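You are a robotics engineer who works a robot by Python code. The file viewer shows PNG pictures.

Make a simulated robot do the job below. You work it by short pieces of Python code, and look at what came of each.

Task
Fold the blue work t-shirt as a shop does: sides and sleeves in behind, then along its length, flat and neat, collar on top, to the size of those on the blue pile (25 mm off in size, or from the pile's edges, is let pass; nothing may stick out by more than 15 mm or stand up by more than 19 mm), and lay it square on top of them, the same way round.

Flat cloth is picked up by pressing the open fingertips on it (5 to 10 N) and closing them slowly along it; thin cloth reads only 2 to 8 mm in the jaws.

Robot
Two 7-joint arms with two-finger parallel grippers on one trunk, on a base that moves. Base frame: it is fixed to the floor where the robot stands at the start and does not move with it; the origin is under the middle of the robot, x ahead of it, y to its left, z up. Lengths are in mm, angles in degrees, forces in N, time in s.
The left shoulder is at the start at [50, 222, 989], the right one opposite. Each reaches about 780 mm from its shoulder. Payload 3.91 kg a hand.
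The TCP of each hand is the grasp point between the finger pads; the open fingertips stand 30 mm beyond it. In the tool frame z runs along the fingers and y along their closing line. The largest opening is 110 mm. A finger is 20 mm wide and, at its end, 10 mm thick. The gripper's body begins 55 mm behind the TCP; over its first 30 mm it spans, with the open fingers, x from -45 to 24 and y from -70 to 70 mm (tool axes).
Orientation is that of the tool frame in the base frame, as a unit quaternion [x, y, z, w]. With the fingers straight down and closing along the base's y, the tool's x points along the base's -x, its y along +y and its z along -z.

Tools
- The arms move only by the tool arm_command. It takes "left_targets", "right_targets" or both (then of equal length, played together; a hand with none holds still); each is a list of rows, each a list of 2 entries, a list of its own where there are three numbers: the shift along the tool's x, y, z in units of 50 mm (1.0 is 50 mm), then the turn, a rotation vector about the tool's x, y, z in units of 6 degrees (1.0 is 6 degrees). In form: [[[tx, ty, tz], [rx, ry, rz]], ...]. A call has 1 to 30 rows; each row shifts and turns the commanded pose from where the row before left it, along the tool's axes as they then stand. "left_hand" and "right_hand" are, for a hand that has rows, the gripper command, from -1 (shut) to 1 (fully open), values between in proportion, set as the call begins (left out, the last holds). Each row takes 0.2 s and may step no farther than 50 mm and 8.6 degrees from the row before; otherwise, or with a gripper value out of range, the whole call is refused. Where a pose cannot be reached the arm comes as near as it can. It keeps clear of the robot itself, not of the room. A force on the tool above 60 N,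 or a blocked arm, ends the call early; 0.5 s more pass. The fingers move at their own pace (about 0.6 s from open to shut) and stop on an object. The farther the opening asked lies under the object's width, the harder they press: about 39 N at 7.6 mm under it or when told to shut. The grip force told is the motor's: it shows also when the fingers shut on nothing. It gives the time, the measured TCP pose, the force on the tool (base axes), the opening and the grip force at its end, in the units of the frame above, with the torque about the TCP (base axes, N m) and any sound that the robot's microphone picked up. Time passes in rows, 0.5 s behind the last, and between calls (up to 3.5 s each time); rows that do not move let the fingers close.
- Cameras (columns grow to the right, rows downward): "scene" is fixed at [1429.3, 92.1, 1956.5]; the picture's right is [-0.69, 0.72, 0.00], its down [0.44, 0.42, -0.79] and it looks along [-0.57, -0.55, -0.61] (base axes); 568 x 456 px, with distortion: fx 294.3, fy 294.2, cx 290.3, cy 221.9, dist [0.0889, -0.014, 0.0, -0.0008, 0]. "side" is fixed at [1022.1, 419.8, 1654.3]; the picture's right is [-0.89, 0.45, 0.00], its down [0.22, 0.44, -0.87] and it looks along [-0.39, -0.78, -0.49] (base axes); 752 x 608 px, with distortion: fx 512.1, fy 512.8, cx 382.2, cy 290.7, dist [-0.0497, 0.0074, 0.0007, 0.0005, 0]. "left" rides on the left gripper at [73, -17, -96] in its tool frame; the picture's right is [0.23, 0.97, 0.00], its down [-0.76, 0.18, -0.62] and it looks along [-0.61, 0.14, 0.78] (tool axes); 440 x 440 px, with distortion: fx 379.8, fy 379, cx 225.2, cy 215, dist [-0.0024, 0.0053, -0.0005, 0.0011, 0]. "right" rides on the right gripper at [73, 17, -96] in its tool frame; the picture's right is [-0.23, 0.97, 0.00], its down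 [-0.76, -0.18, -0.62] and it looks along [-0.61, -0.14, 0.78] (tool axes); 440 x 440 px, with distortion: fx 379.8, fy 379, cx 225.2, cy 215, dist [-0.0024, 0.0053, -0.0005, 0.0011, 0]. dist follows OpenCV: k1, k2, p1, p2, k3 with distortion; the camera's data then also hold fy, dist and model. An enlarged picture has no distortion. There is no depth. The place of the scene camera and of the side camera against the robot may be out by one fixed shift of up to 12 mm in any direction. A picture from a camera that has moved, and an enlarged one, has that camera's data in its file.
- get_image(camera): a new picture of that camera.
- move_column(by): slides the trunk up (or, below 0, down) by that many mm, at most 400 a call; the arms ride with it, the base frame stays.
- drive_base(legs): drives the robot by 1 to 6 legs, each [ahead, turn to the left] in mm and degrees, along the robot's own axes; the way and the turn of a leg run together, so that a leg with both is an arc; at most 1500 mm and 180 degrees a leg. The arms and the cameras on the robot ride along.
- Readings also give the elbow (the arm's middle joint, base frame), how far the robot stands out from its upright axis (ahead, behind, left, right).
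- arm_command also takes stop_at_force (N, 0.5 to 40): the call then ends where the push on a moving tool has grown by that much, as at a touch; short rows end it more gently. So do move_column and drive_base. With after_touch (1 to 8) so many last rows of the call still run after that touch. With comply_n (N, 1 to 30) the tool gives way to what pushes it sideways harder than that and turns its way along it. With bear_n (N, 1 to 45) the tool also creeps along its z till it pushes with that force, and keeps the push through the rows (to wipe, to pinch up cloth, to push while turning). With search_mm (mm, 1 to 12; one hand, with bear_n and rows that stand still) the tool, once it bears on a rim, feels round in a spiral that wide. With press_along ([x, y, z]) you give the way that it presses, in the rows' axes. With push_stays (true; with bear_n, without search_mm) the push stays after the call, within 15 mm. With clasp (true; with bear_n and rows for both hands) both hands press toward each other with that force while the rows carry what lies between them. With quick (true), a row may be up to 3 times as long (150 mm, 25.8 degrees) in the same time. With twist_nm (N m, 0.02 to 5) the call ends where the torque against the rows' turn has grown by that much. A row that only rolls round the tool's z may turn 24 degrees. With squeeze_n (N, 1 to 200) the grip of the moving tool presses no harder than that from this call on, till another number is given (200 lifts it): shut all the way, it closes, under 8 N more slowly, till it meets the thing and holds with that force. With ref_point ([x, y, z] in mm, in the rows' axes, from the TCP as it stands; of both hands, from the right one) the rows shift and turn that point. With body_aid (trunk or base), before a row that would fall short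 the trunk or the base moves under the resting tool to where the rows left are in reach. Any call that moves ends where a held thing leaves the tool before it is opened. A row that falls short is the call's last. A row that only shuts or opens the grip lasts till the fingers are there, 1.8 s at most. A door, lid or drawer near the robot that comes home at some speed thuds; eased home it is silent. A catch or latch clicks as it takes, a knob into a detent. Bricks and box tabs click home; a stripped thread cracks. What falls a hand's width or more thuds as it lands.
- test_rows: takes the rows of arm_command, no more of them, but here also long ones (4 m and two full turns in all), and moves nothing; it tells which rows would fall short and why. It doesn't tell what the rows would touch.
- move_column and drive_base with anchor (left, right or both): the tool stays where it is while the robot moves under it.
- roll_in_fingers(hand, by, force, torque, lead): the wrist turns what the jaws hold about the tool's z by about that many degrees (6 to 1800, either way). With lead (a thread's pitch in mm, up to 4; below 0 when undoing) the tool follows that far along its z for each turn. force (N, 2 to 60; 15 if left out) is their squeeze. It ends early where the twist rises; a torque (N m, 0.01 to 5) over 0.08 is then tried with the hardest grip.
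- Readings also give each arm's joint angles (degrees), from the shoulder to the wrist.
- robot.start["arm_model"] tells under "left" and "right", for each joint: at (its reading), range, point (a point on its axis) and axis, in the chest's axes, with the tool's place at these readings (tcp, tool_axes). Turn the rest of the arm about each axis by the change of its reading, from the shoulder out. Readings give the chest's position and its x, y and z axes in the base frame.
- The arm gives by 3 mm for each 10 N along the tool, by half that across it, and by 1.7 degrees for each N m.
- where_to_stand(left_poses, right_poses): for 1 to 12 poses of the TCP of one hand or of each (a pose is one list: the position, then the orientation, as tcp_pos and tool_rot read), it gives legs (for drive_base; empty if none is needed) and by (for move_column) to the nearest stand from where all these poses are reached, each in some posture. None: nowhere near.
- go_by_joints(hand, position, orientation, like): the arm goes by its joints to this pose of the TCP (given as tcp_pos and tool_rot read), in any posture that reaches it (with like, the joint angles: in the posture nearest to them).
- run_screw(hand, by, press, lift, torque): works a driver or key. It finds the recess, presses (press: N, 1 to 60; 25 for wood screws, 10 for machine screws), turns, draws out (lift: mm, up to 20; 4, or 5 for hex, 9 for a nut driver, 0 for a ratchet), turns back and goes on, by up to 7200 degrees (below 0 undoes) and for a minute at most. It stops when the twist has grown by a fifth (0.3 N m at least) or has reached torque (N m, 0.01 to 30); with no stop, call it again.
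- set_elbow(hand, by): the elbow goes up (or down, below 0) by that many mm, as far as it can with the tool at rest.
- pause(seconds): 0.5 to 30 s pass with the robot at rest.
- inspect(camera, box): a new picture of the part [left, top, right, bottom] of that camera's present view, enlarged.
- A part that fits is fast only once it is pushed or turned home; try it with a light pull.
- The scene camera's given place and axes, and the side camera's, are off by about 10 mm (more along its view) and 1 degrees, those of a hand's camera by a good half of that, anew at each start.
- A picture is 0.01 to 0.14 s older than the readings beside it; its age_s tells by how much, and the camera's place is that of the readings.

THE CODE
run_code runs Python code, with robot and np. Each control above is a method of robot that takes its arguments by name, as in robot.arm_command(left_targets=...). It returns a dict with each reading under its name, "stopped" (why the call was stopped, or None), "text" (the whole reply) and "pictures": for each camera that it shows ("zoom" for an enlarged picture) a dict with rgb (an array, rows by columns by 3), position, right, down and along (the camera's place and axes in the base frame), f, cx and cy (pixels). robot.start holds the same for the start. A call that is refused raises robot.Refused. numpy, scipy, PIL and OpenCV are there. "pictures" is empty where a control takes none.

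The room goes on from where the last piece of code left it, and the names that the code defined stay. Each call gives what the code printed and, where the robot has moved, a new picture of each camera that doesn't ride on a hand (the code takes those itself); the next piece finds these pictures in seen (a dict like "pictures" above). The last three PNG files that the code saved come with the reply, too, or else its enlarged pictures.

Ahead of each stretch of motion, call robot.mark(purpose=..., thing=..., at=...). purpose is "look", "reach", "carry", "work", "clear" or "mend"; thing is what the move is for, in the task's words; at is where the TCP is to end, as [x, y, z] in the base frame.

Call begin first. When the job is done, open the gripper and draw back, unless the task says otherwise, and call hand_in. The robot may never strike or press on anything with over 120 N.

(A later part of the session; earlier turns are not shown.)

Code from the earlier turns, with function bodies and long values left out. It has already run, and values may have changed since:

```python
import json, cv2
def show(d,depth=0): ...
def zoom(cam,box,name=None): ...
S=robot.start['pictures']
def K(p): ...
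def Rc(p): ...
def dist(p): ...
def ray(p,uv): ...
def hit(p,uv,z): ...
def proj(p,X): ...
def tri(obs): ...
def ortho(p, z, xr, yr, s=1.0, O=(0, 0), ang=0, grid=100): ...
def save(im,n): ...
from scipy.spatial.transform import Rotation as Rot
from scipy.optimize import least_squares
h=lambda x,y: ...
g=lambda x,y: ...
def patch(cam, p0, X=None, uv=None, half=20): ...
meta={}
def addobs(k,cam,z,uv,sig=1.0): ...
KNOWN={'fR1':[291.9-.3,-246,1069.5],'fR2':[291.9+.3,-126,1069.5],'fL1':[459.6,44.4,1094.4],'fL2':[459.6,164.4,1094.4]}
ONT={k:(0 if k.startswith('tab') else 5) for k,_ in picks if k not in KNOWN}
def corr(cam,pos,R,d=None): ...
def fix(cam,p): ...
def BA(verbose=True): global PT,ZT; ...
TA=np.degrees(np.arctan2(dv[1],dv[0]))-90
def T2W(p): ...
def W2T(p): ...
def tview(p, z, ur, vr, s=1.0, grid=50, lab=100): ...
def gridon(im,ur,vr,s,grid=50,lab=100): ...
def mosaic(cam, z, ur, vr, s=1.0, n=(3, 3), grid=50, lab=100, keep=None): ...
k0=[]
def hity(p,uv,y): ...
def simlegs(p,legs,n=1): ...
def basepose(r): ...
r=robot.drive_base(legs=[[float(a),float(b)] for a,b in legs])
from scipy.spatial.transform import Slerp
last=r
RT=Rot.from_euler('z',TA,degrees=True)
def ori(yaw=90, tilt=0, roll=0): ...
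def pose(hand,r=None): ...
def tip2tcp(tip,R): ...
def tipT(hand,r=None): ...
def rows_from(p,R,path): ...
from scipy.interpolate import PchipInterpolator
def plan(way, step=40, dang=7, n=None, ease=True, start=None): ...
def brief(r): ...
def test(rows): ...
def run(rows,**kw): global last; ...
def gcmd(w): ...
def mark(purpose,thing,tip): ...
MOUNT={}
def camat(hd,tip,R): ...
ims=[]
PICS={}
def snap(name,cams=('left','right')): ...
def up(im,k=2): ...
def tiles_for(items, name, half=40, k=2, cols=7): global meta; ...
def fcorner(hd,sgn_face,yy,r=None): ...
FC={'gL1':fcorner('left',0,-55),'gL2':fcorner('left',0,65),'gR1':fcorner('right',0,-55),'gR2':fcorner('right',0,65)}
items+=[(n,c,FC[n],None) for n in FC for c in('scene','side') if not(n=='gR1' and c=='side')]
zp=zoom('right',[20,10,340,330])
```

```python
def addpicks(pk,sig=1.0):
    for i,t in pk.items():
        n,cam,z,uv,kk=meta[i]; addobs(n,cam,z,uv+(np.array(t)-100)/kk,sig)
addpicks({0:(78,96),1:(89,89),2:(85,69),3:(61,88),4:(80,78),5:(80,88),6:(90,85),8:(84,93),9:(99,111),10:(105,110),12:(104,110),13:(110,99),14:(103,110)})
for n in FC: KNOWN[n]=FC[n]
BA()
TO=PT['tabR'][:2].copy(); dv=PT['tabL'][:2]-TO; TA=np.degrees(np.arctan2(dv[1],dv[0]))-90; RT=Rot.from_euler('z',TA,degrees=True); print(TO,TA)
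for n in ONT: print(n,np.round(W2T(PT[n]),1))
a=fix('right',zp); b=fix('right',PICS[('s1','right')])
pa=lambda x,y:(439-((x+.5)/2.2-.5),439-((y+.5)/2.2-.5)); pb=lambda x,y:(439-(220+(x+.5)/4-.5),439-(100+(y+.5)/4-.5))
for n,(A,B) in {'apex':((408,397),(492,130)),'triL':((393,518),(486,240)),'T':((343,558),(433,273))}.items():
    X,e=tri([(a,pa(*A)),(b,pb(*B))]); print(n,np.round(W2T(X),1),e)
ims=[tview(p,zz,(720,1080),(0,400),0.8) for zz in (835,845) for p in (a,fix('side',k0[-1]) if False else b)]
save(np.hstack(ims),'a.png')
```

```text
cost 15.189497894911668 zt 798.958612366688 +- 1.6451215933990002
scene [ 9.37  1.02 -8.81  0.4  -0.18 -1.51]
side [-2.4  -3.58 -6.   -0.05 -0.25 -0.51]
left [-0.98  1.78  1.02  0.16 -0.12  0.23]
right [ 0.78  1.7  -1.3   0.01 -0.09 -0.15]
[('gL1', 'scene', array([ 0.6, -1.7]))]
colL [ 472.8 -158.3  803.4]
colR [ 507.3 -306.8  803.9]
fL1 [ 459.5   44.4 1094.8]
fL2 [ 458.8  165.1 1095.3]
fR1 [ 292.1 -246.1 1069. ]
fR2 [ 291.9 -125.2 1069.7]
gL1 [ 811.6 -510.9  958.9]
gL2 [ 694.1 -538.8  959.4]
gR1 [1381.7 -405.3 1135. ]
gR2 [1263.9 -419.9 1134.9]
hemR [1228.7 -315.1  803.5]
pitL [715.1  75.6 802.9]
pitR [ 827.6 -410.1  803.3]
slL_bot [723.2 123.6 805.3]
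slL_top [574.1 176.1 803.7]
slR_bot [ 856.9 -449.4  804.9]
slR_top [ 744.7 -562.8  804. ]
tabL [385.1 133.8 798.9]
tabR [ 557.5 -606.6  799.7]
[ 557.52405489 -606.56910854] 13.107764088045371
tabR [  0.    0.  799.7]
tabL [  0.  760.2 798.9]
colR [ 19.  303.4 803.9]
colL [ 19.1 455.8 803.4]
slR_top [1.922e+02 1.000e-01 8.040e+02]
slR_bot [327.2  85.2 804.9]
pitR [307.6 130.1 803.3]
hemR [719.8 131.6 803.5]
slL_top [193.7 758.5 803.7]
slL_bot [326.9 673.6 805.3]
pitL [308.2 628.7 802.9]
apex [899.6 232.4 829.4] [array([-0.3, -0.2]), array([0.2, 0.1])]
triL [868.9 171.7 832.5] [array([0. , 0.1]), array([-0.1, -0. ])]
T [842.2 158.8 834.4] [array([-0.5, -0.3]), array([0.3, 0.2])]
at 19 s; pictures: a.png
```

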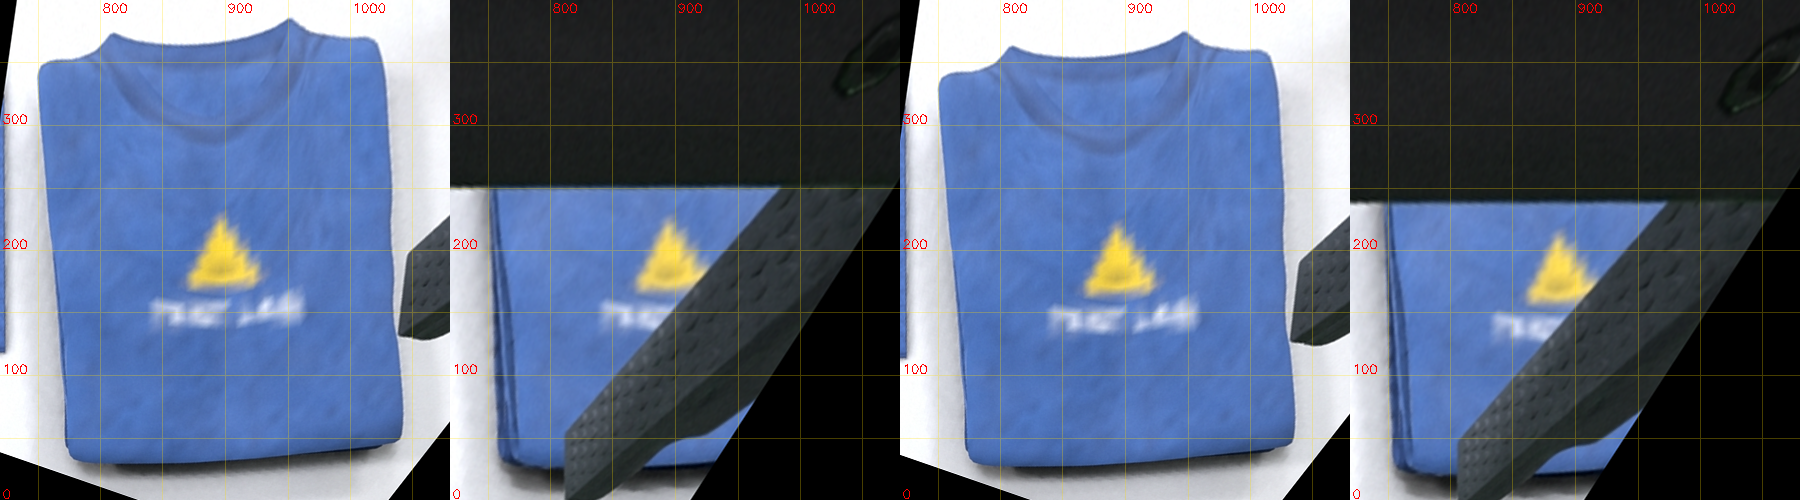

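```python
AM=robot.start['arm_model']
def fk(hd,q):
    m=AM[hd]; R=np.eye(3); t=np.zeros(3); pts=[];axs=[]
    for i in range(7):
        p=R@np.array(m['point'][i])+t; a=R@np.array(m['axis'][i]); a/=np.linalg.norm(a); pts.append(p); axs.append(a)
        Ri=Rot.from_rotvec(a*np.radians(q[i]-m['at'][i])).as_matrix(); R=Ri@R; t=Ri@(t-p)+p
    return R@np.array(m['tcp'])+t, R@np.array(m['tool_axes']).T, np.array(pts), np.array(axs)
def ik(hd,p,R,q0,w=0.02,mid=0.0):
    rg=np.array(AM[hd]['range']); q0=np.clip(np.array(q0,float),rg[:,0]+1,rg[:,1]-1); c=rg.mean(1); hw=(rg[:,1]-rg[:,0])/2
    def res(q):
        t,M,_,_=fk(hd,q); return np.r_[t-p,300*Rot.from_matrix(R@M.T).as_rotvec(),w*(q-q0),mid*((q-c)/hw)**6]
    s=least_squares(res,q0,bounds=(rg[:,0],rg[:,1])); e=res(s.x)
    return s.x,np.linalg.norm(e[:3]),np.degrees(np.linalg.norm(e[3:6])/300)
def inchest(tip,R,base,cz):
    # base: (u,v,heading) in the table frame
    B=RT*Rot.from_euler('z',base[2],degrees=True); o=T2W([base[0],base[1],cz])
    return B.inv().apply(tip2tcp(tip,R)-o),(B.inv()*R).as_matrix()
def chain(hd,seq,q0):
    q=q0
    for name,tip,R,base,cz in seq:
        p,M=inchest(tip,R,base,cz); q,ep,er=ik(hd,p,M,q,w=0.005,mid=1.0)
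        print(f'  {name:10s}',np.round(q).astype(int),round(ep,1),round(er,1),'elbow',np.round(fk(hd,q)[2][3]+[0,0,cz]).astype(int))
B1=(430,-395,90);B2=(430,-115,90);B3=(430,-330,90);BE=(-450,250,0);BE2=(-130,250,0);BP=(905,-250,94);BP2=(905,-420,94)
cz=1080
def seqs(s):
    L=s>0; yaw=-90*s*-1
    a=[('pinch',(203,30,800) if L else (685,143,800),ori(90),B1,cz),
    ('drag',(203,-150,900) if L else (675,-40,880),ori(90),B1,cz),
    ('lay',(203,252,812) if L else (675,139,812),ori(90,-35),B2,cz),
    ('farpinch',(203,529,800) if L else (685,416,800),ori(90,15 if L else 0),B2,cz),
    ('farlay',(203,107,818) if L else (675,220,812),ori(90,45),B3,cz)]
    v=180+115*s
    for nm,y in (('in',90*s),('out',-90*s)):
        o=lambda t,hh=0:RT*Rot.from_euler('z',hh,degrees=True)*Rot.from_euler('y',-t,degrees=True)*RT.inv()*ori(y)
        a+=[('clamp '+nm,(0,v,800),o(80),BE,cz),('over '+nm,(290,v,820),o(-35),BE2,cz),('pile '+nm,(908-100*s,80,842),o(85,94),BP2,cz)]
    return a
for hd,s in(('left',1),('right',-1)):
    ql=np.array(last['left_joint angles'])
    for nm,q in (('same wrist',ql),('flipped',ql*[1,1,1,1,1,-1,1]+[0,0,0,0,180,0,180])):
        print(hd,nm); 
        if hd=='right':
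            # mirror: find signs by trial
            best=None
            tl,Ml,pl,_=fk('left',q)
            for sg in [(a,b,c) for a in(1,-1) for b in(1,-1) for c in(1,-1)]:
                qq=q*[1,1,sg[0],1,sg[1],1,sg[2]]; t,M,pp,_=fk('right',qq); e=np.linalg.norm(t*[1,-1,1]-tl)+100*np.linalg.norm(M[:,0]*[1,-1,1]-Ml[:,0])
                if best is None or e<best[0]: best=(e,qq)
            q=best[1]; print(np.round(best[0],1),q)
        chain(hd,seqs(s),q)
```

```text
left same wrist
  pinch      [  97   51 -110  107  -90   75 -125] 0.0 0.0 elbow [ 250  443 1097]
  drag       [ 102   71  -91  144  -78   94 -107] 14.6 1.7 elbow [ 163  497 1103]
  lay        [  93   41 -112   87  -62   97 -138] 0.0 0.0 elbow [ 286  405 1086]
  farpinch   [  88   26 -102   53  -91   66 -151] 0.0 0.0 elbow [ 325  336 1066]
  farlay     [  70   67  -95  136 -158   70  -96] 0.0 0.0 elbow [ 175  489 1033]
  clamp in   [  93   -8 -147  114 -164  107   64] 6.0 1.4 elbow [ 343  168 1077]
  over in    [  90    7 -109   57  -54   98  -43] 0.0 0.0 elbow [ 348  241 1074]
  pile in    [ 101   -5 -147  112 -164  101   62] 12.2 2.9 elbow [ 343  184 1118]
  clamp out  [  71   29  -90  123 -164   92  172] 86.3 26.7 elbow [306 347 991]
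  over out   [  90    7 -108   57  -54   98  137] 0.0 0.0 elbow [ 348  241 1073]
  pile out   [  77   32  -90  119 -164   85  172] 78.7 25.4 elbow [ 306  362 1020]
left flipped
  pinch      [  97   51 -110  107   90  -75   55] 0.0 0.0 elbow [ 249  443 1096]
  drag       [101  71 -90 144 102 -94  73] 14.6 1.7 elbow [ 163  497 1103]
  lay        [  94   41 -112   87  118  -96   42] 0.0 0.0 elbow [ 286  404 1088]
  farpinch   [  88   26 -101   53   88  -66   29] 0.0 0.0 elbow [ 325  337 1064]
  farlay     [ 67  67 -92 136  22 -70  83] 0.0 0.0 elbow [ 173  489 1028]
  clamp in   [-10   3 -41 114 -64 -46 148] 0.0 0.0 elbow [ 16 227 784]
  over in    [  87  -23  147   15 -138 -112  105] 40.6 4.3 elbow [ 327  116 1047]
  pile in    [ -5  -4 -30 112 -57 -36 137] 0.0 0.0 elbow [ 40 192 783]
  clamp out  [ 11  20 -63 114 -56 -70 -16] 0.0 0.0 elbow [115 306 801]
  over out   [  85    8  -99   57  118 -103  -40] 0.0 0.0 elbow [ 346  246 1053]
  pile out   [ 55  28 -99 112 -34 -89  10] 0.0 0.0 elbow [272 344 922]
right same wrist
0.1 [ 142.3   41.  -125.    97.1  -52.9   90.1 -135.9]
  pinch      [  93   39 -108   74  -83   76 -146] 0.0 0.0 elbow [ 294 -393 1088]
  drag       [ 106   64 -104  125  -84   87 -121] 0.0 0.0 elbow [ 192 -482 1115]
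  lay        [  93   59 -111  116  -68   92 -126] 0.0 0.0 elbow [ 219 -468 1081]
  farpinch   [  90   41 -101   76  -87   79 -145] 0.0 0.0 elbow [ 288 -401 1075]
  farlay     [  77   58  -96  111 -147   56 -106] 0.0 0.0 elbow [ 220 -464 1039]
  clamp in   [ -24  -19    3  125 -160   23 -127] 0.0 0.0 elbow [ -48 -124  816]
  over in    [  91   29 -108   70  -61  101  -51] 0.0 0.0 elbow [ 321 -348 1078]
  pile in    [ 103    3 -147  121 -164  104   62] 37.0 8.5 elbow [ 344 -228 1131]
  clamp out  [ -24  -20    3  125 -160   23   52] 0.0 0.0 elbow [ -48 -122  816]
  over out   [  91   28 -109   70  -60  101  129] 0.0 0.0 elbow [ 321 -347 1080]
  pile out   [  75   50  -88  129 -164   77  172] 82.2 24.7 elbow [ 250 -437 1026]
right flipped
0.4 [ 142.3   41.  -125.    97.1  127.1  -90.1   44.1]
  pinch      [  94   39 -109   74   98  -75   34] 0.0 0.0 elbow [ 294 -393 1091]
  drag       [ 106   64 -104  125   96  -86   59] 0.0 0.0 elbow [ 191 -482 1116]
  lay        [  93   59 -111  116  112  -92   54] 0.0 0.0 elbow [ 219 -468 1081]
  farpinch   [  90   41 -102   76   93  -79   35] 0.0 0.0 elbow [ 288 -401 1076]
  farlay     [ 72  58 -90 111  32 -58  72] 0.0 0.0 elbow [ 216 -464 1027]
  clamp in   [-23   1  -8 125 -22 -23 109] 0.0 0.0 elbow [ -50 -223  799]
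  over in    [ 108  -23  147   66 -143  -90   72] 8.1 0.9 elbow [ 320 -116 1149]
  pile in    [  90  -23  147  114    7 -106  -53] 111.9 13.5 elbow [ 328 -116 1065]
  clamp out  [-23   1  -9 125 -23 -23 -70] 0.0 0.0 elbow [ -50 -226  799]
  over out   [ 108  -23  147   66 -143  -90 -108] 8.2 0.9 elbow [ 320 -116 1149]
  pile out   [ 120  -23  147   92  -58  -41 -172] 188.9 42.6 elbow [ 299 -116 1206]
at 19 s; pictures: none, as the robot has not moved
```

```python
for cz in (988,1040):
    for hd,s in(('left',1),('right',-1)):
        print(cz,hd); chain(hd,seqs(s)[:5],np.array(last['left_joint angles']))
test(plan({'right':[((685,143,800),ori(90))]}))
```

```text
988 left
  pinch      [ 111   52 -110  108  -79   83 -127] 0.0 0.0 elbow [ 238  444 1053]
  drag       [ 136   69 -103  141  -56   97 -108] 0.0 0.0 elbow [ 140  492 1076]
  lay        [ 110   41 -119   90  -51  101 -138] 0.0 0.0 elbow [ 275  403 1061]
  farpinch   [  98   27 -103   55  -86   74 -152] 0.0 0.0 elbow [ 322  340 1024]
  farlay     [  92   69  -96  141 -137   75 -101] 0.0 0.0 elbow [173 494 991]
988 right
  pinch      [ 104   39 -108   75  -77   85 -147] 0.0 0.0 elbow [ 287 -395 1043]
  drag       [ 126   62 -109  120  -69   93 -123] 0.0 0.0 elbow [ 182 -475 1076]
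  lay        [ 114   59 -117  119  -54   99 -124] 0.0 0.0 elbow [ 207 -469 1047]
  farpinch   [ 103   41 -105   77  -79   86 -145] 0.0 0.0 elbow [ 283 -402 1037]
  farlay     [  94   60  -99  116 -132   62 -112] 0.0 0.0 elbow [ 216 -470  997]
1040 left
  pinch      [ 103   52 -110  108  -85   78 -126] 0.0 0.0 elbow [ 245  445 1077]
  drag       [ 120   71  -99  144  -67   94 -107] 6.3 0.7 elbow [ 153  497 1096]
  lay        [ 101   41 -115   89  -57   98 -138] 0.0 0.0 elbow [ 282  406 1076]
  farpinch   [  93   27 -102   55  -89   69 -151] 0.0 0.0 elbow [ 324  340 1048]
  farlay     [  80   69  -96  139 -149   72  -98] 0.0 0.0 elbow [ 175  492 1016]
1040 right
  pinch      [  98   39 -108   75  -81   80 -146] 0.0 0.0 elbow [ 291 -396 1068]
  drag       [ 115   64 -106  124  -77   90 -122] 0.0 0.0 elbow [ 188 -480 1098]
  lay        [ 102   60 -114  118  -62   95 -125] 0.0 0.0 elbow [ 215 -470 1066]
  farpinch   [  95   41 -103   77  -84   82 -145] 0.0 0.0 elbow [ 286 -403 1058]
  farlay     [  85   59  -98  114 -141   59 -108] 0.0 0.0 elbow [ 219 -468 1022]
11 rows: every row is in reach
at 19 s; pictures: scene, side
```

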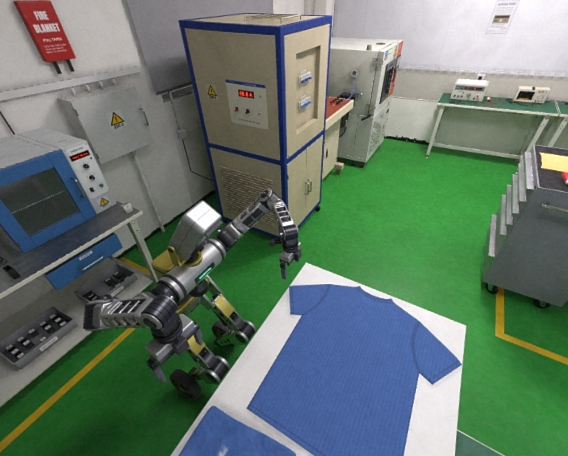

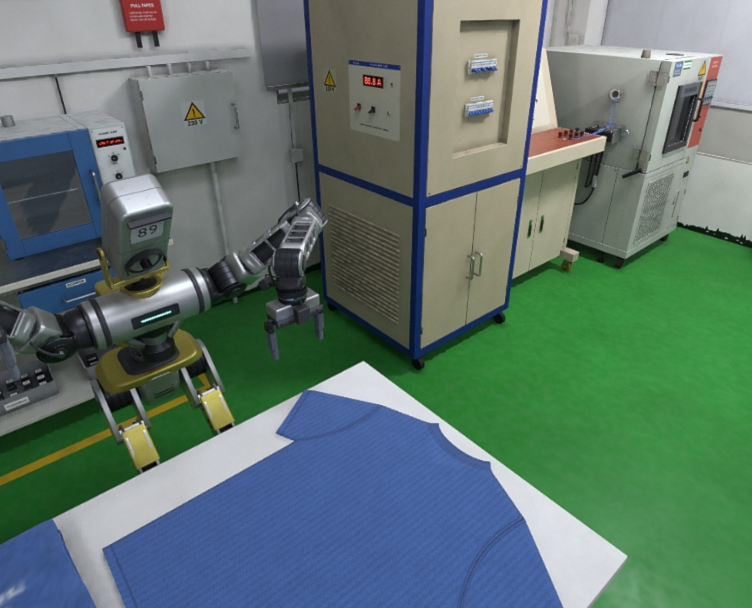

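```python
mark('reach','blue work t-shirt (near hem corner)',(686,143,800))
R=ori(90); p=tip2tcp((690,130,910),R)
q,_,_=ik('right',*inchest((690,130,910),R,basepose(last),988),[120,42,-112,75,-68,92,-147]); print(np.round(q))
last=robot.go_by_joints(hand='right',position=[float(x) for x in p],orientation=[float(x) for x in R.as_quat()],like=[float(x) for x in q]); brief(last)
snap('s3',('right',))
save(up(PICS[('s3','right')]['rgb'][::-1,::-1]),'a.png')
save(np.hstack([tview(fix('right',PICS[('s3','right')]),803,(620,800),(80,260),0.3,grid=10,lab=50),tview(fix('left',PICS[('s2','left')]),803,(120,300),(-20,160),0.3,grid=10,lab=50)]),'b.png')
```

```text
[ 119.   39. -112.   73.  -68.   94. -149.]
t 24.0 stopped None base [ 427.9 -393.9   90.2] chest z 988.4
left tip [212.9  25.5 960. ] z-axis [-0. -0. -1.] y-axis [-1. -0.  0.] F [ 0.2 -1.7 -0.8] w 109.9 gf 0.0 q [142.7, 40.7, -125.6, 97.0, -52.6, 89.8, -136.1] elb [  26. -193. 1169.]
right tip [689.8 130.4 910.1] z-axis [-0. -0. -1.] y-axis [-1. -0.  0.] F [-0.2 -0.4  0. ] w 109.9 gf 0.1 q [116.6, 38.6, -107.5, 72.0, -70.3, 96.3, -148.8] elb [ 823. -122. 1093.]
at 24 s; pictures: scene, side, a.png, b.png
```

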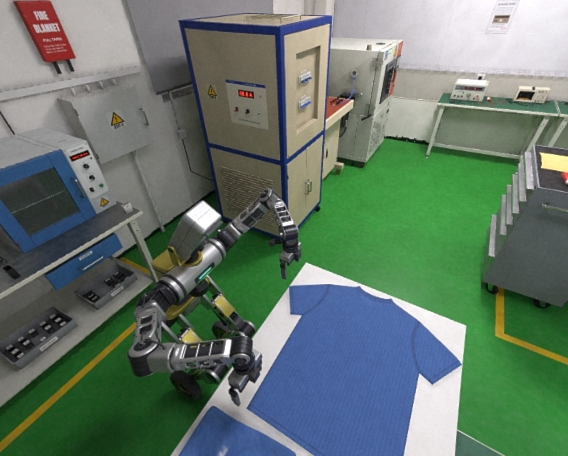

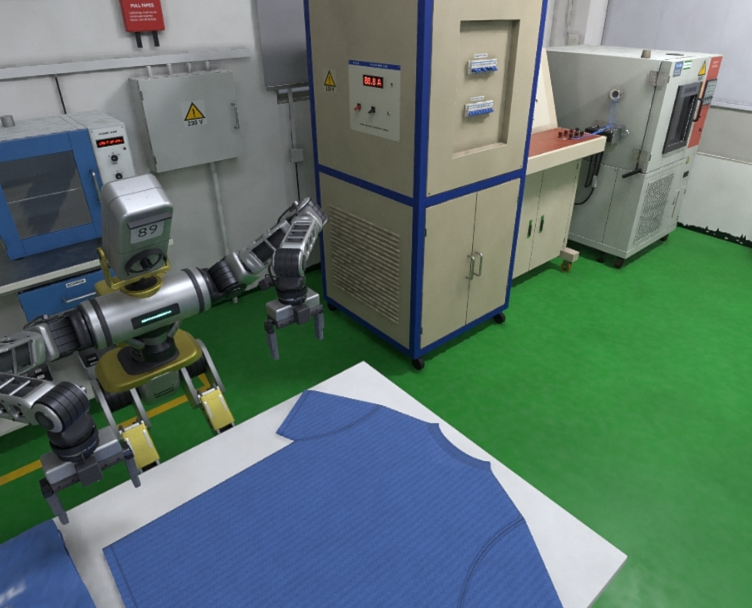

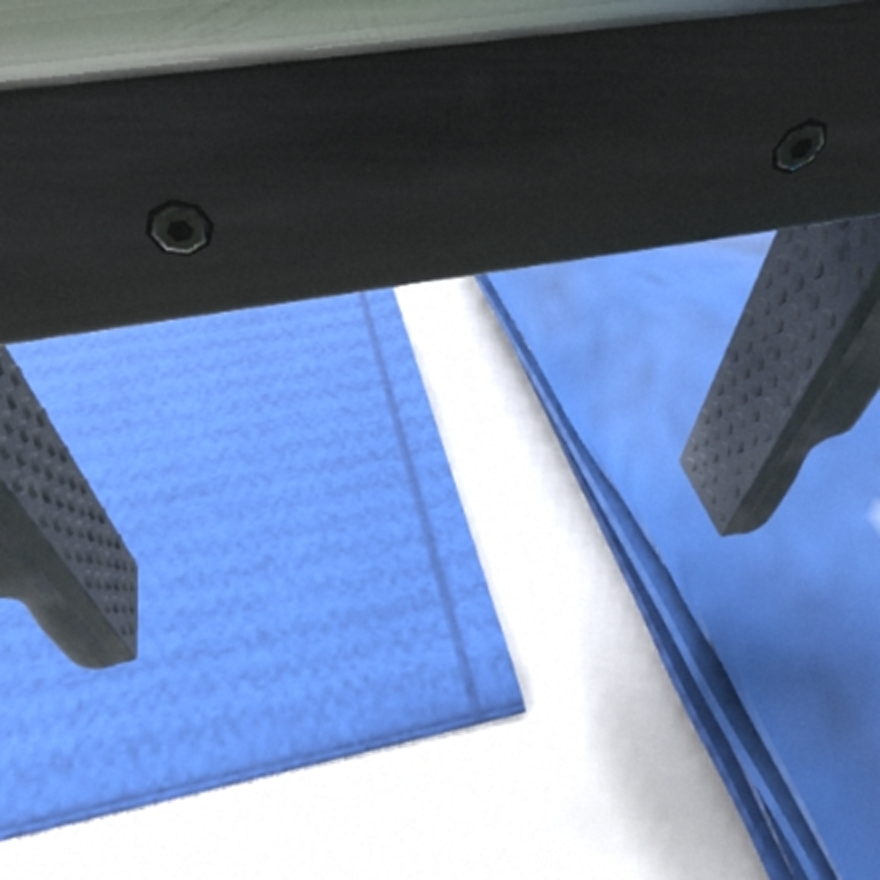

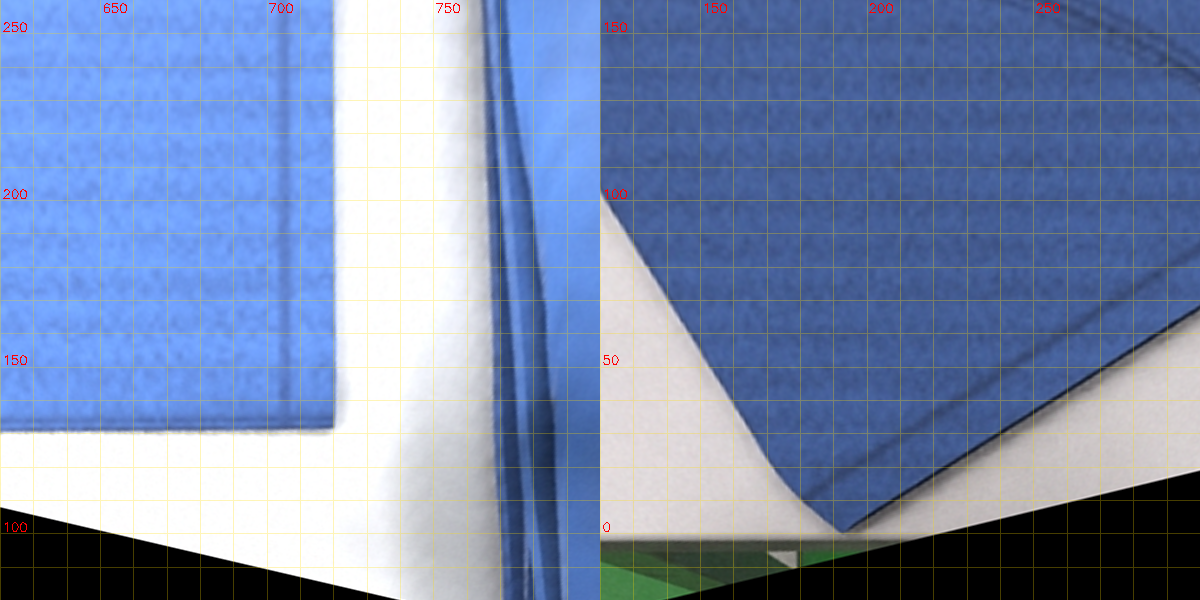

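```python
mark('reach','blue work t-shirt (near sleeve and hem corner)',(203,30,800))
run(plan({'left':[((203,30,850),ori(90)),((203,30,809),ori(90))],'right':[((686,143,845),ori(90)),((686,143,809),ori(90))]},step=28),left_hand=gcmd(45),right_hand=gcmd(45))
Z=[[0,0,0],[0,0,0]]
run({'left':[Z]*6,'right':[Z]*6},bear_n=7)
snap('s4')
save(np.hstack([up(PICS[('s4',c)]['rgb'][::-1,::-1],1.6) for c in('left','right')]),'a.png')
```

```text
t 25.9 stopped None base [ 427.9 -393.9   90.2] chest z 988.5
left tip [203.   30.  808.5] z-axis [-0. -0. -1.] y-axis [-1.  0.  0.] F [-0.5 -4.6  0.5] w 44.9 gf 0.1 q [123.4, 47.4, -125.3, 107.5, -71.3, 75.4, -129.8] elb [  -0. -162. 1096.]
right tip [686.3 143.1 808.7] z-axis [-0.01  0.   -1.  ] y-axis [-1.    0.    0.01] F [-0.1  0.4  0.5] w 44.9 gf 0.1 q [107.3, 39.1, -111.3, 74.7, -74.2, 83.7, -147.2] elb [ 825. -109. 1054.]
["left joints allow a turn about the tool's z of: [40.0, -310.0]", "right joints allow a turn about the tool's z of: [330.0, -20.0]"]
t 27.4 stopped None base [ 427.9 -393.9   90.2] chest z 988.6
left tip [203.1  30.2 801.7] z-axis [ 0.  0. -1.] y-axis [-1.  0. -0.] F [-1.2 -1.1  7.7] w 44.7 gf 0.1 q [122.4, 47.6, -125.5, 107.8, -72.3, 74.2, -129.5] elb [-1.000e+00 -1.600e+02  1.093e+03]
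right tip [686.  143.1 802.1] z-axis [-0.    0.01 -1.  ] y-axis [-1.  0.  0.] F [ 0.7 -0.4  7.5] w 44.9 gf 0.6 q [106.5, 39.2, -111.4, 75.1, -74.9, 82.7, -146.8] elb [ 825. -109. 1051.]
["left joints allow a turn about the tool's z of: [40.0, -300.0]", "right joints allow a turn about the tool's z of: [320.0, -20.0]"]
at 27 s; pictures: scene, side, a.png
```

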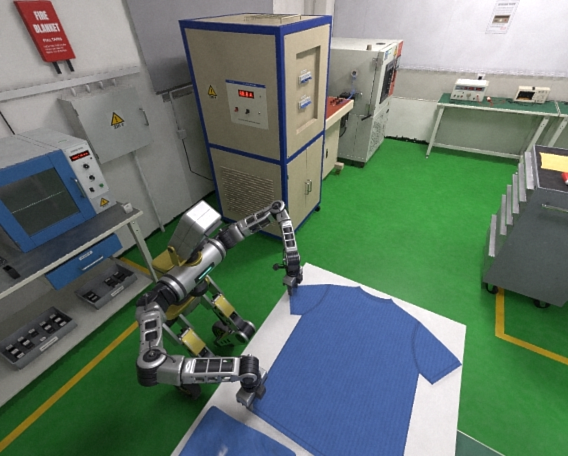

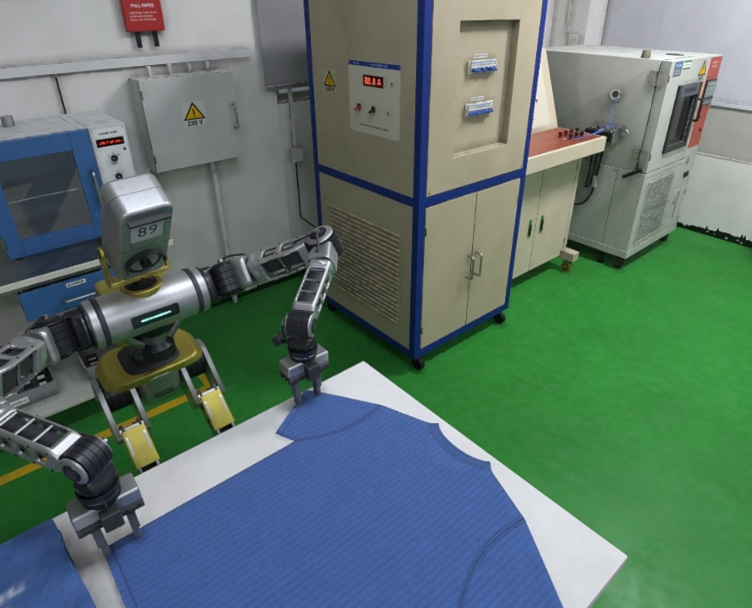

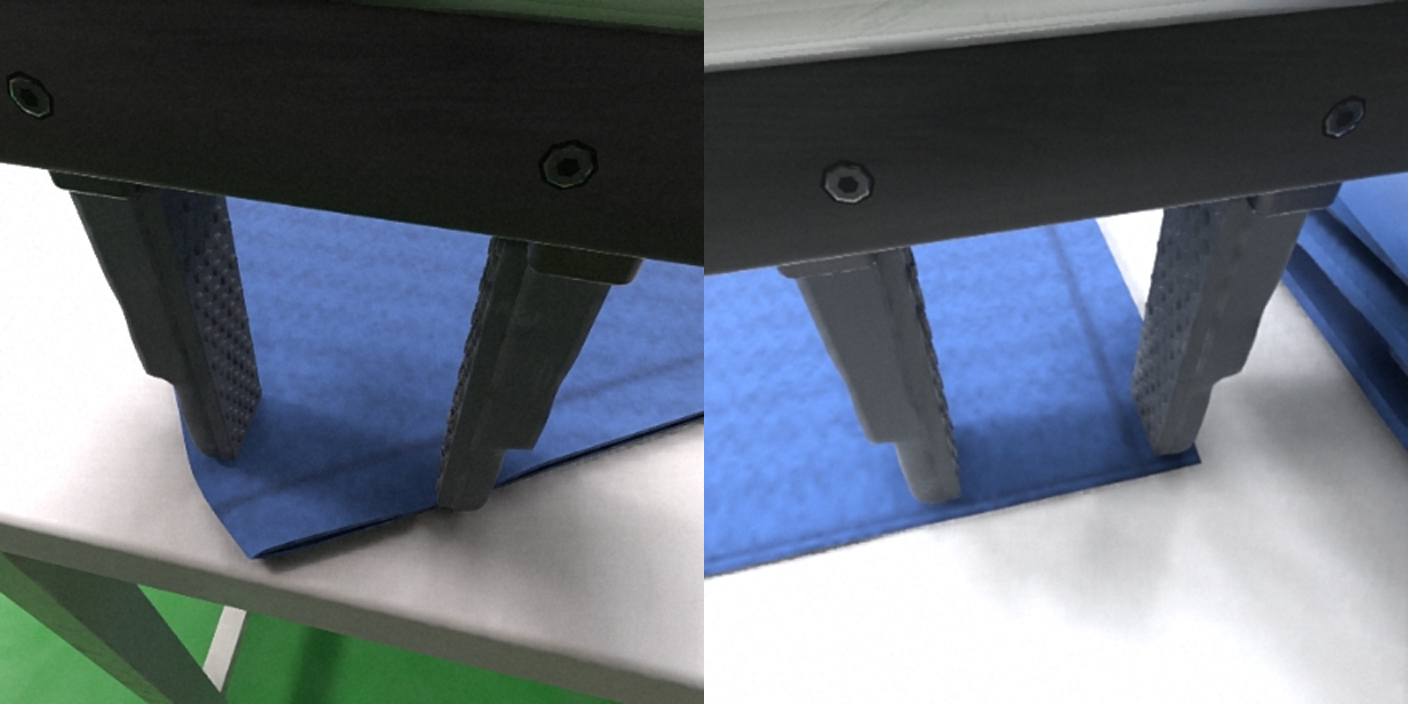

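```python
mark('work','blue work t-shirt (pinch up near side)',(203,30,802))
run({'left':[Z]*8,'right':[[[0,0.09,0],[0,0,0]]]*4+[Z]*4},bear_n=7,squeeze_n=7.5,left_hand=-1,right_hand=-1)
snap('s5')
def hands(name,k=1.6,f='a.png'): save(np.hstack([up(PICS[(name,c)]['rgb'][::-1,::-1],k) for c in('left','right')]),f)
hands('s5')
```

```text
t 30.0 stopped None base [ 427.9 -393.9   90.2] chest z 988.4
left tip [203.5  29.8 801.7] z-axis [ 0.01  0.01 -1.  ] y-axis [-1.   -0.   -0.01] F [2.  0.7 7. ] w 9.9 gf 0.2 q [122.4, 48.1, -125.2, 108.1, -72.5, 74.1, -129.1] elb [  -2. -162. 1092.]
right tip [667.9 143.7 802.1] z-axis [ 0.    0.01 -1.  ] y-axis [-1.    0.01 -0.  ] F [ 0.9 -1.   6.3] w 9.9 gf 2.4 q [106.3, 37.2, -110.9, 75.4, -75.0, 82.6, -144.4] elb [ 816. -103. 1051.]
["left joints allow a turn about the tool's z of: [40.0, -300.0]", "right joints allow a turn about the tool's z of: [320.0, -20.0]"]
at 30 s; pictures: scene, side, a.png
```

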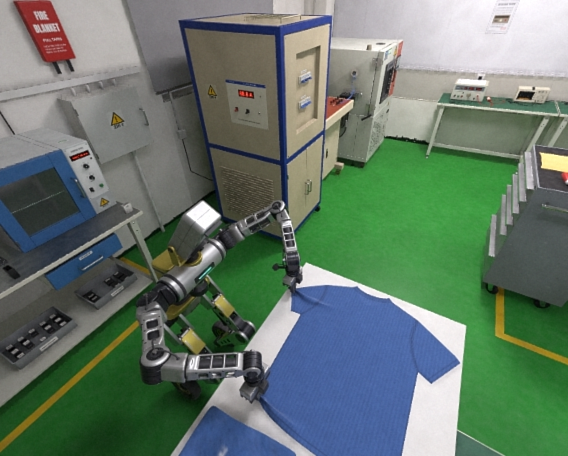

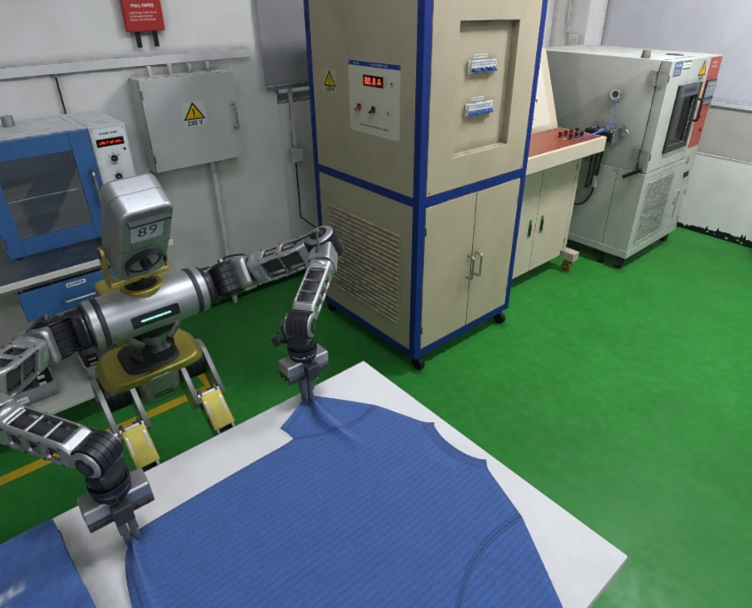

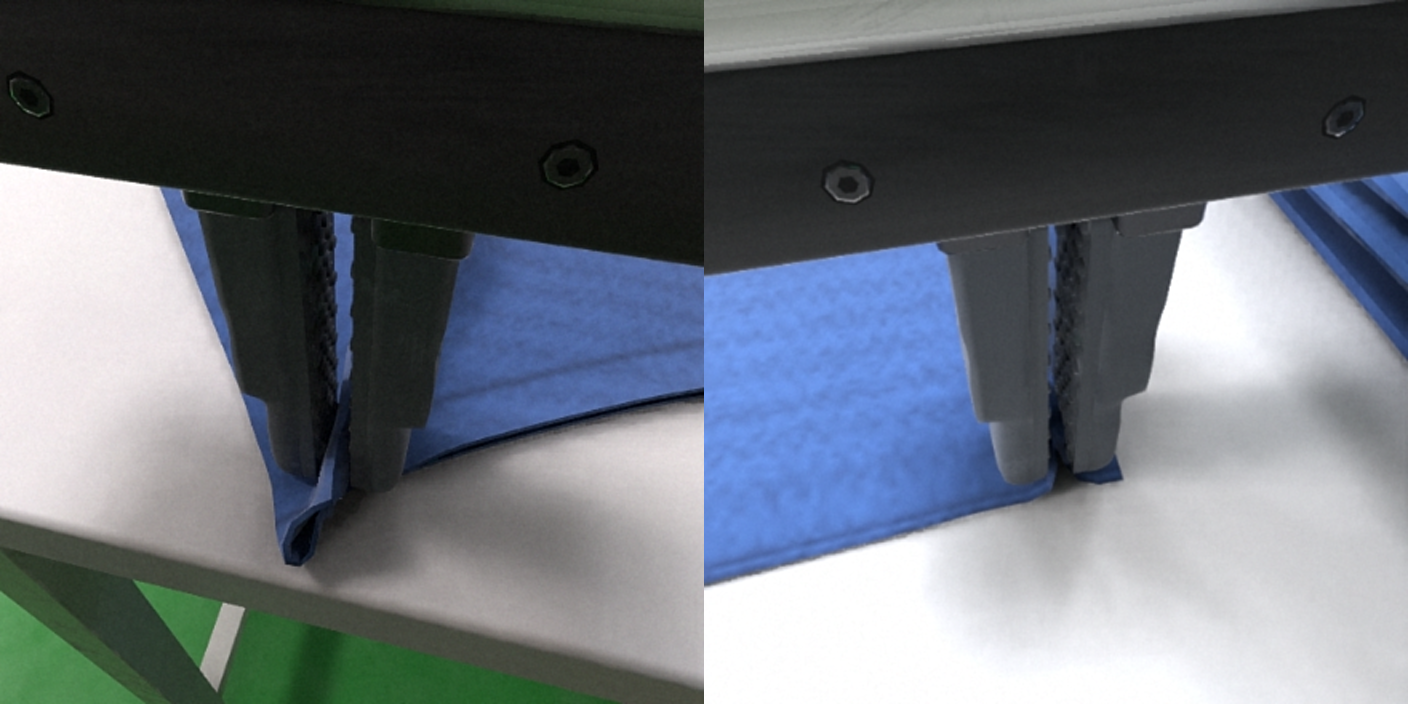

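```python
run({'left':[Z]*3,'right':[Z]*3},squeeze_n=30,left_hand=-1,right_hand=-1)
snap('s6'); hands('s6')
save(mosaic('scene',803,(-50,850),(-50,800),0.9),'b.png')
```

```text
t 31.2 stopped None base [ 427.9 -393.9   90.2] chest z 988.5
left tip [203.6  29.8 801.7] z-axis [ 0.    0.01 -1.  ] y-axis [-1. -0. -0.] F [-0.2 -0.6  6.2] w 3.5 gf 28.3 q [122.4, 47.7, -125.2, 108.0, -72.5, 74.3, -128.8] elb [  -2. -161. 1092.]
right tip [668.  143.5 802.2] z-axis [-0.    0.01 -1.  ] y-axis [-1.    0.01  0.  ] F [-0.2  0.8  6.8] w 3.2 gf 38.9 q [106.3, 37.4, -110.8, 75.6, -75.0, 82.4, -144.4] elb [ 818. -104. 1051.]
["left joints allow a turn about the tool's z of: [40.0, -300.0]", "right joints allow a turn about the tool's z of: [320.0, -20.0]"]
at 31 s; pictures: scene, side, a.png, b.png
```

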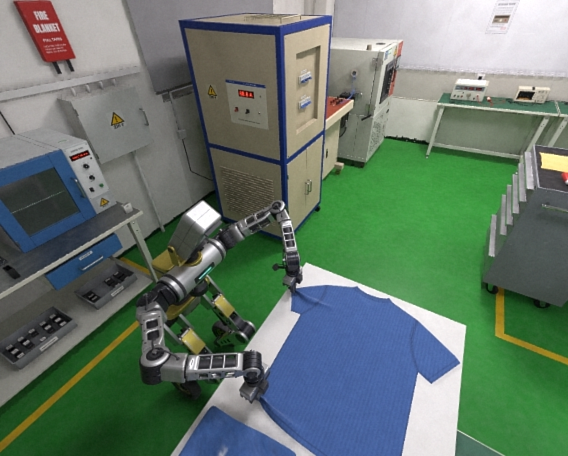

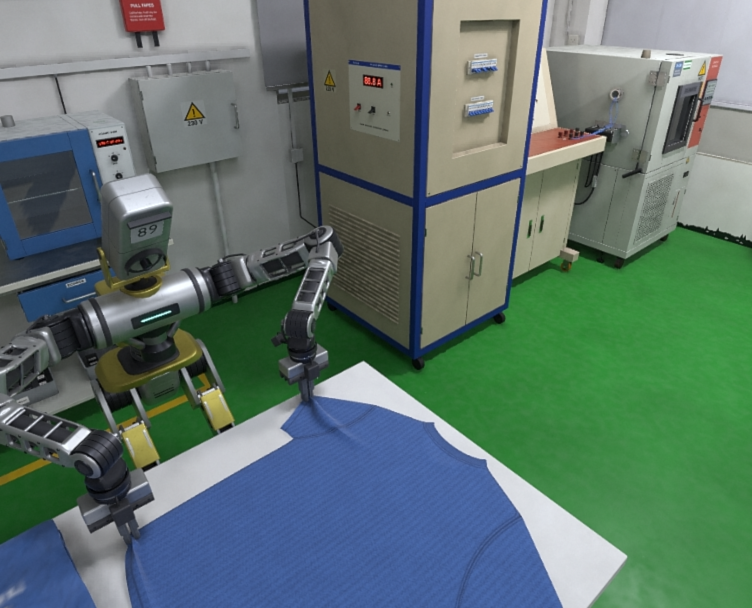

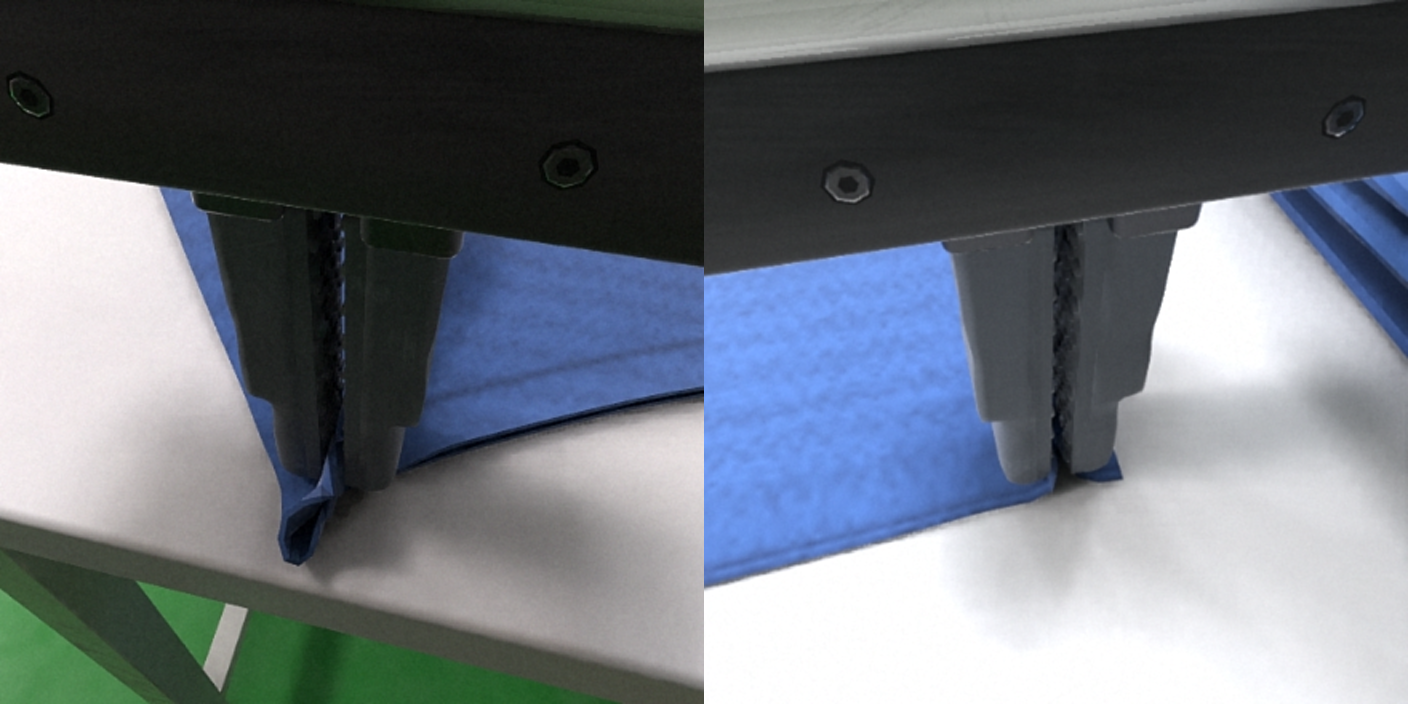

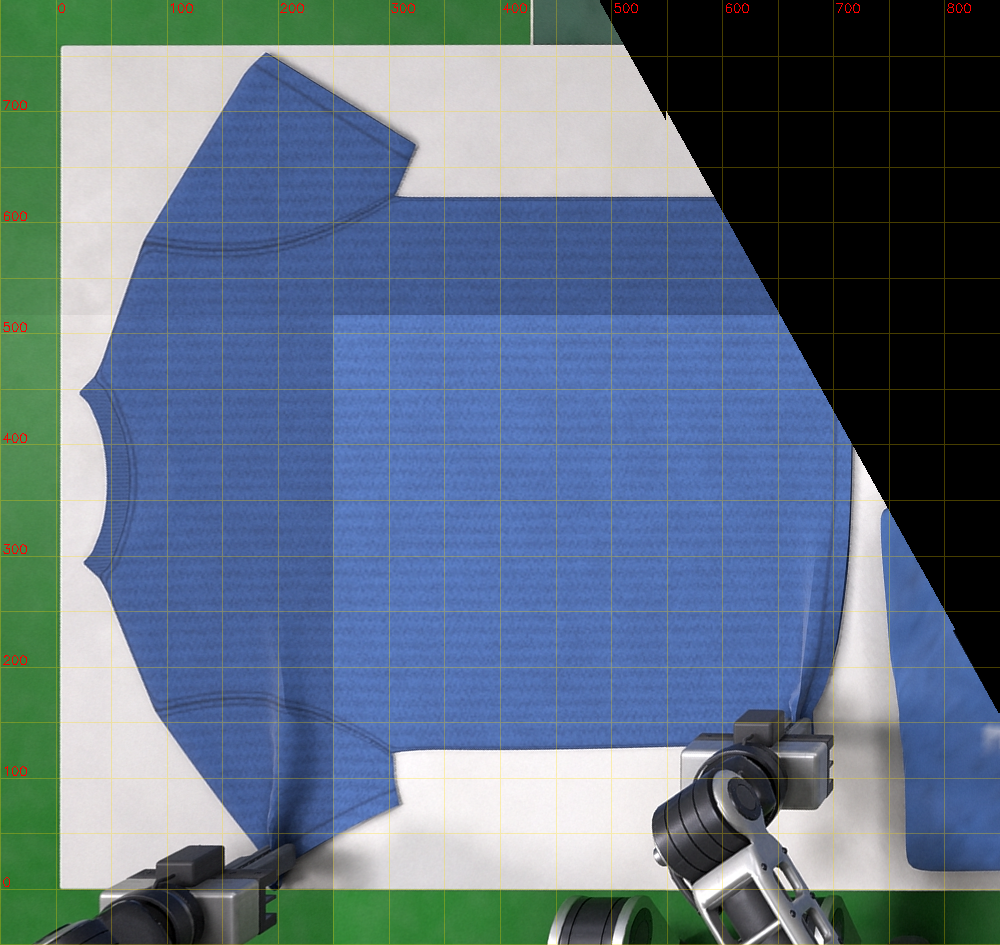

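```python
mark('work','blue work t-shirt (draw it nearer)',(203,-150,875))
rows=plan({'left':[((203,5,835),ori(90)),((203,-150,875),ori(90))],'right':[((668,118,830),ori(90)),((668,-42,855),ori(90))]},step=18)
test(rows); run(rows)
snap('s7'); hands('s7')
save(mosaic('scene',803,(-50,850),(-200,650),0.9),'b.png')
save(mosaic('side',803,(-50,850),(-200,650),0.9),'c.png')
```

```text
14 rows: every row is in reach
t 34.5 stopped None base [ 427.9 -393.9   90.2] chest z 988.6
left tip [ 201.4 -149.9  872.6] z-axis [-0.   -0.01 -1.  ] y-axis [-1.    0.01  0.  ] F [0.7 0.2 0.9] w 3.5 gf 28.6 q [144.6, 68.3, -118.8, 143.2, -60.4, 89.6, -110.9] elb [ -62. -265. 1086.]
right tip [668.4 -41.8 853.1] z-axis [ 0.01 -0.01 -1.  ] y-axis [-1.   -0.   -0.01] F [ 0.3 -0.8 -1. ] w 3.2 gf 39.0 q [121.1, 61.5, -108.0, 122.8, -72.6, 90.9, -120.8] elb [ 905. -204. 1065.]
["left joints allow a turn about the tool's z of: [60.0, -290.0]", "right joints allow a turn about the tool's z of: [300.0, -50.0]"]
at 40 s; pictures: scene, side, a.png, b.png, c.png
```

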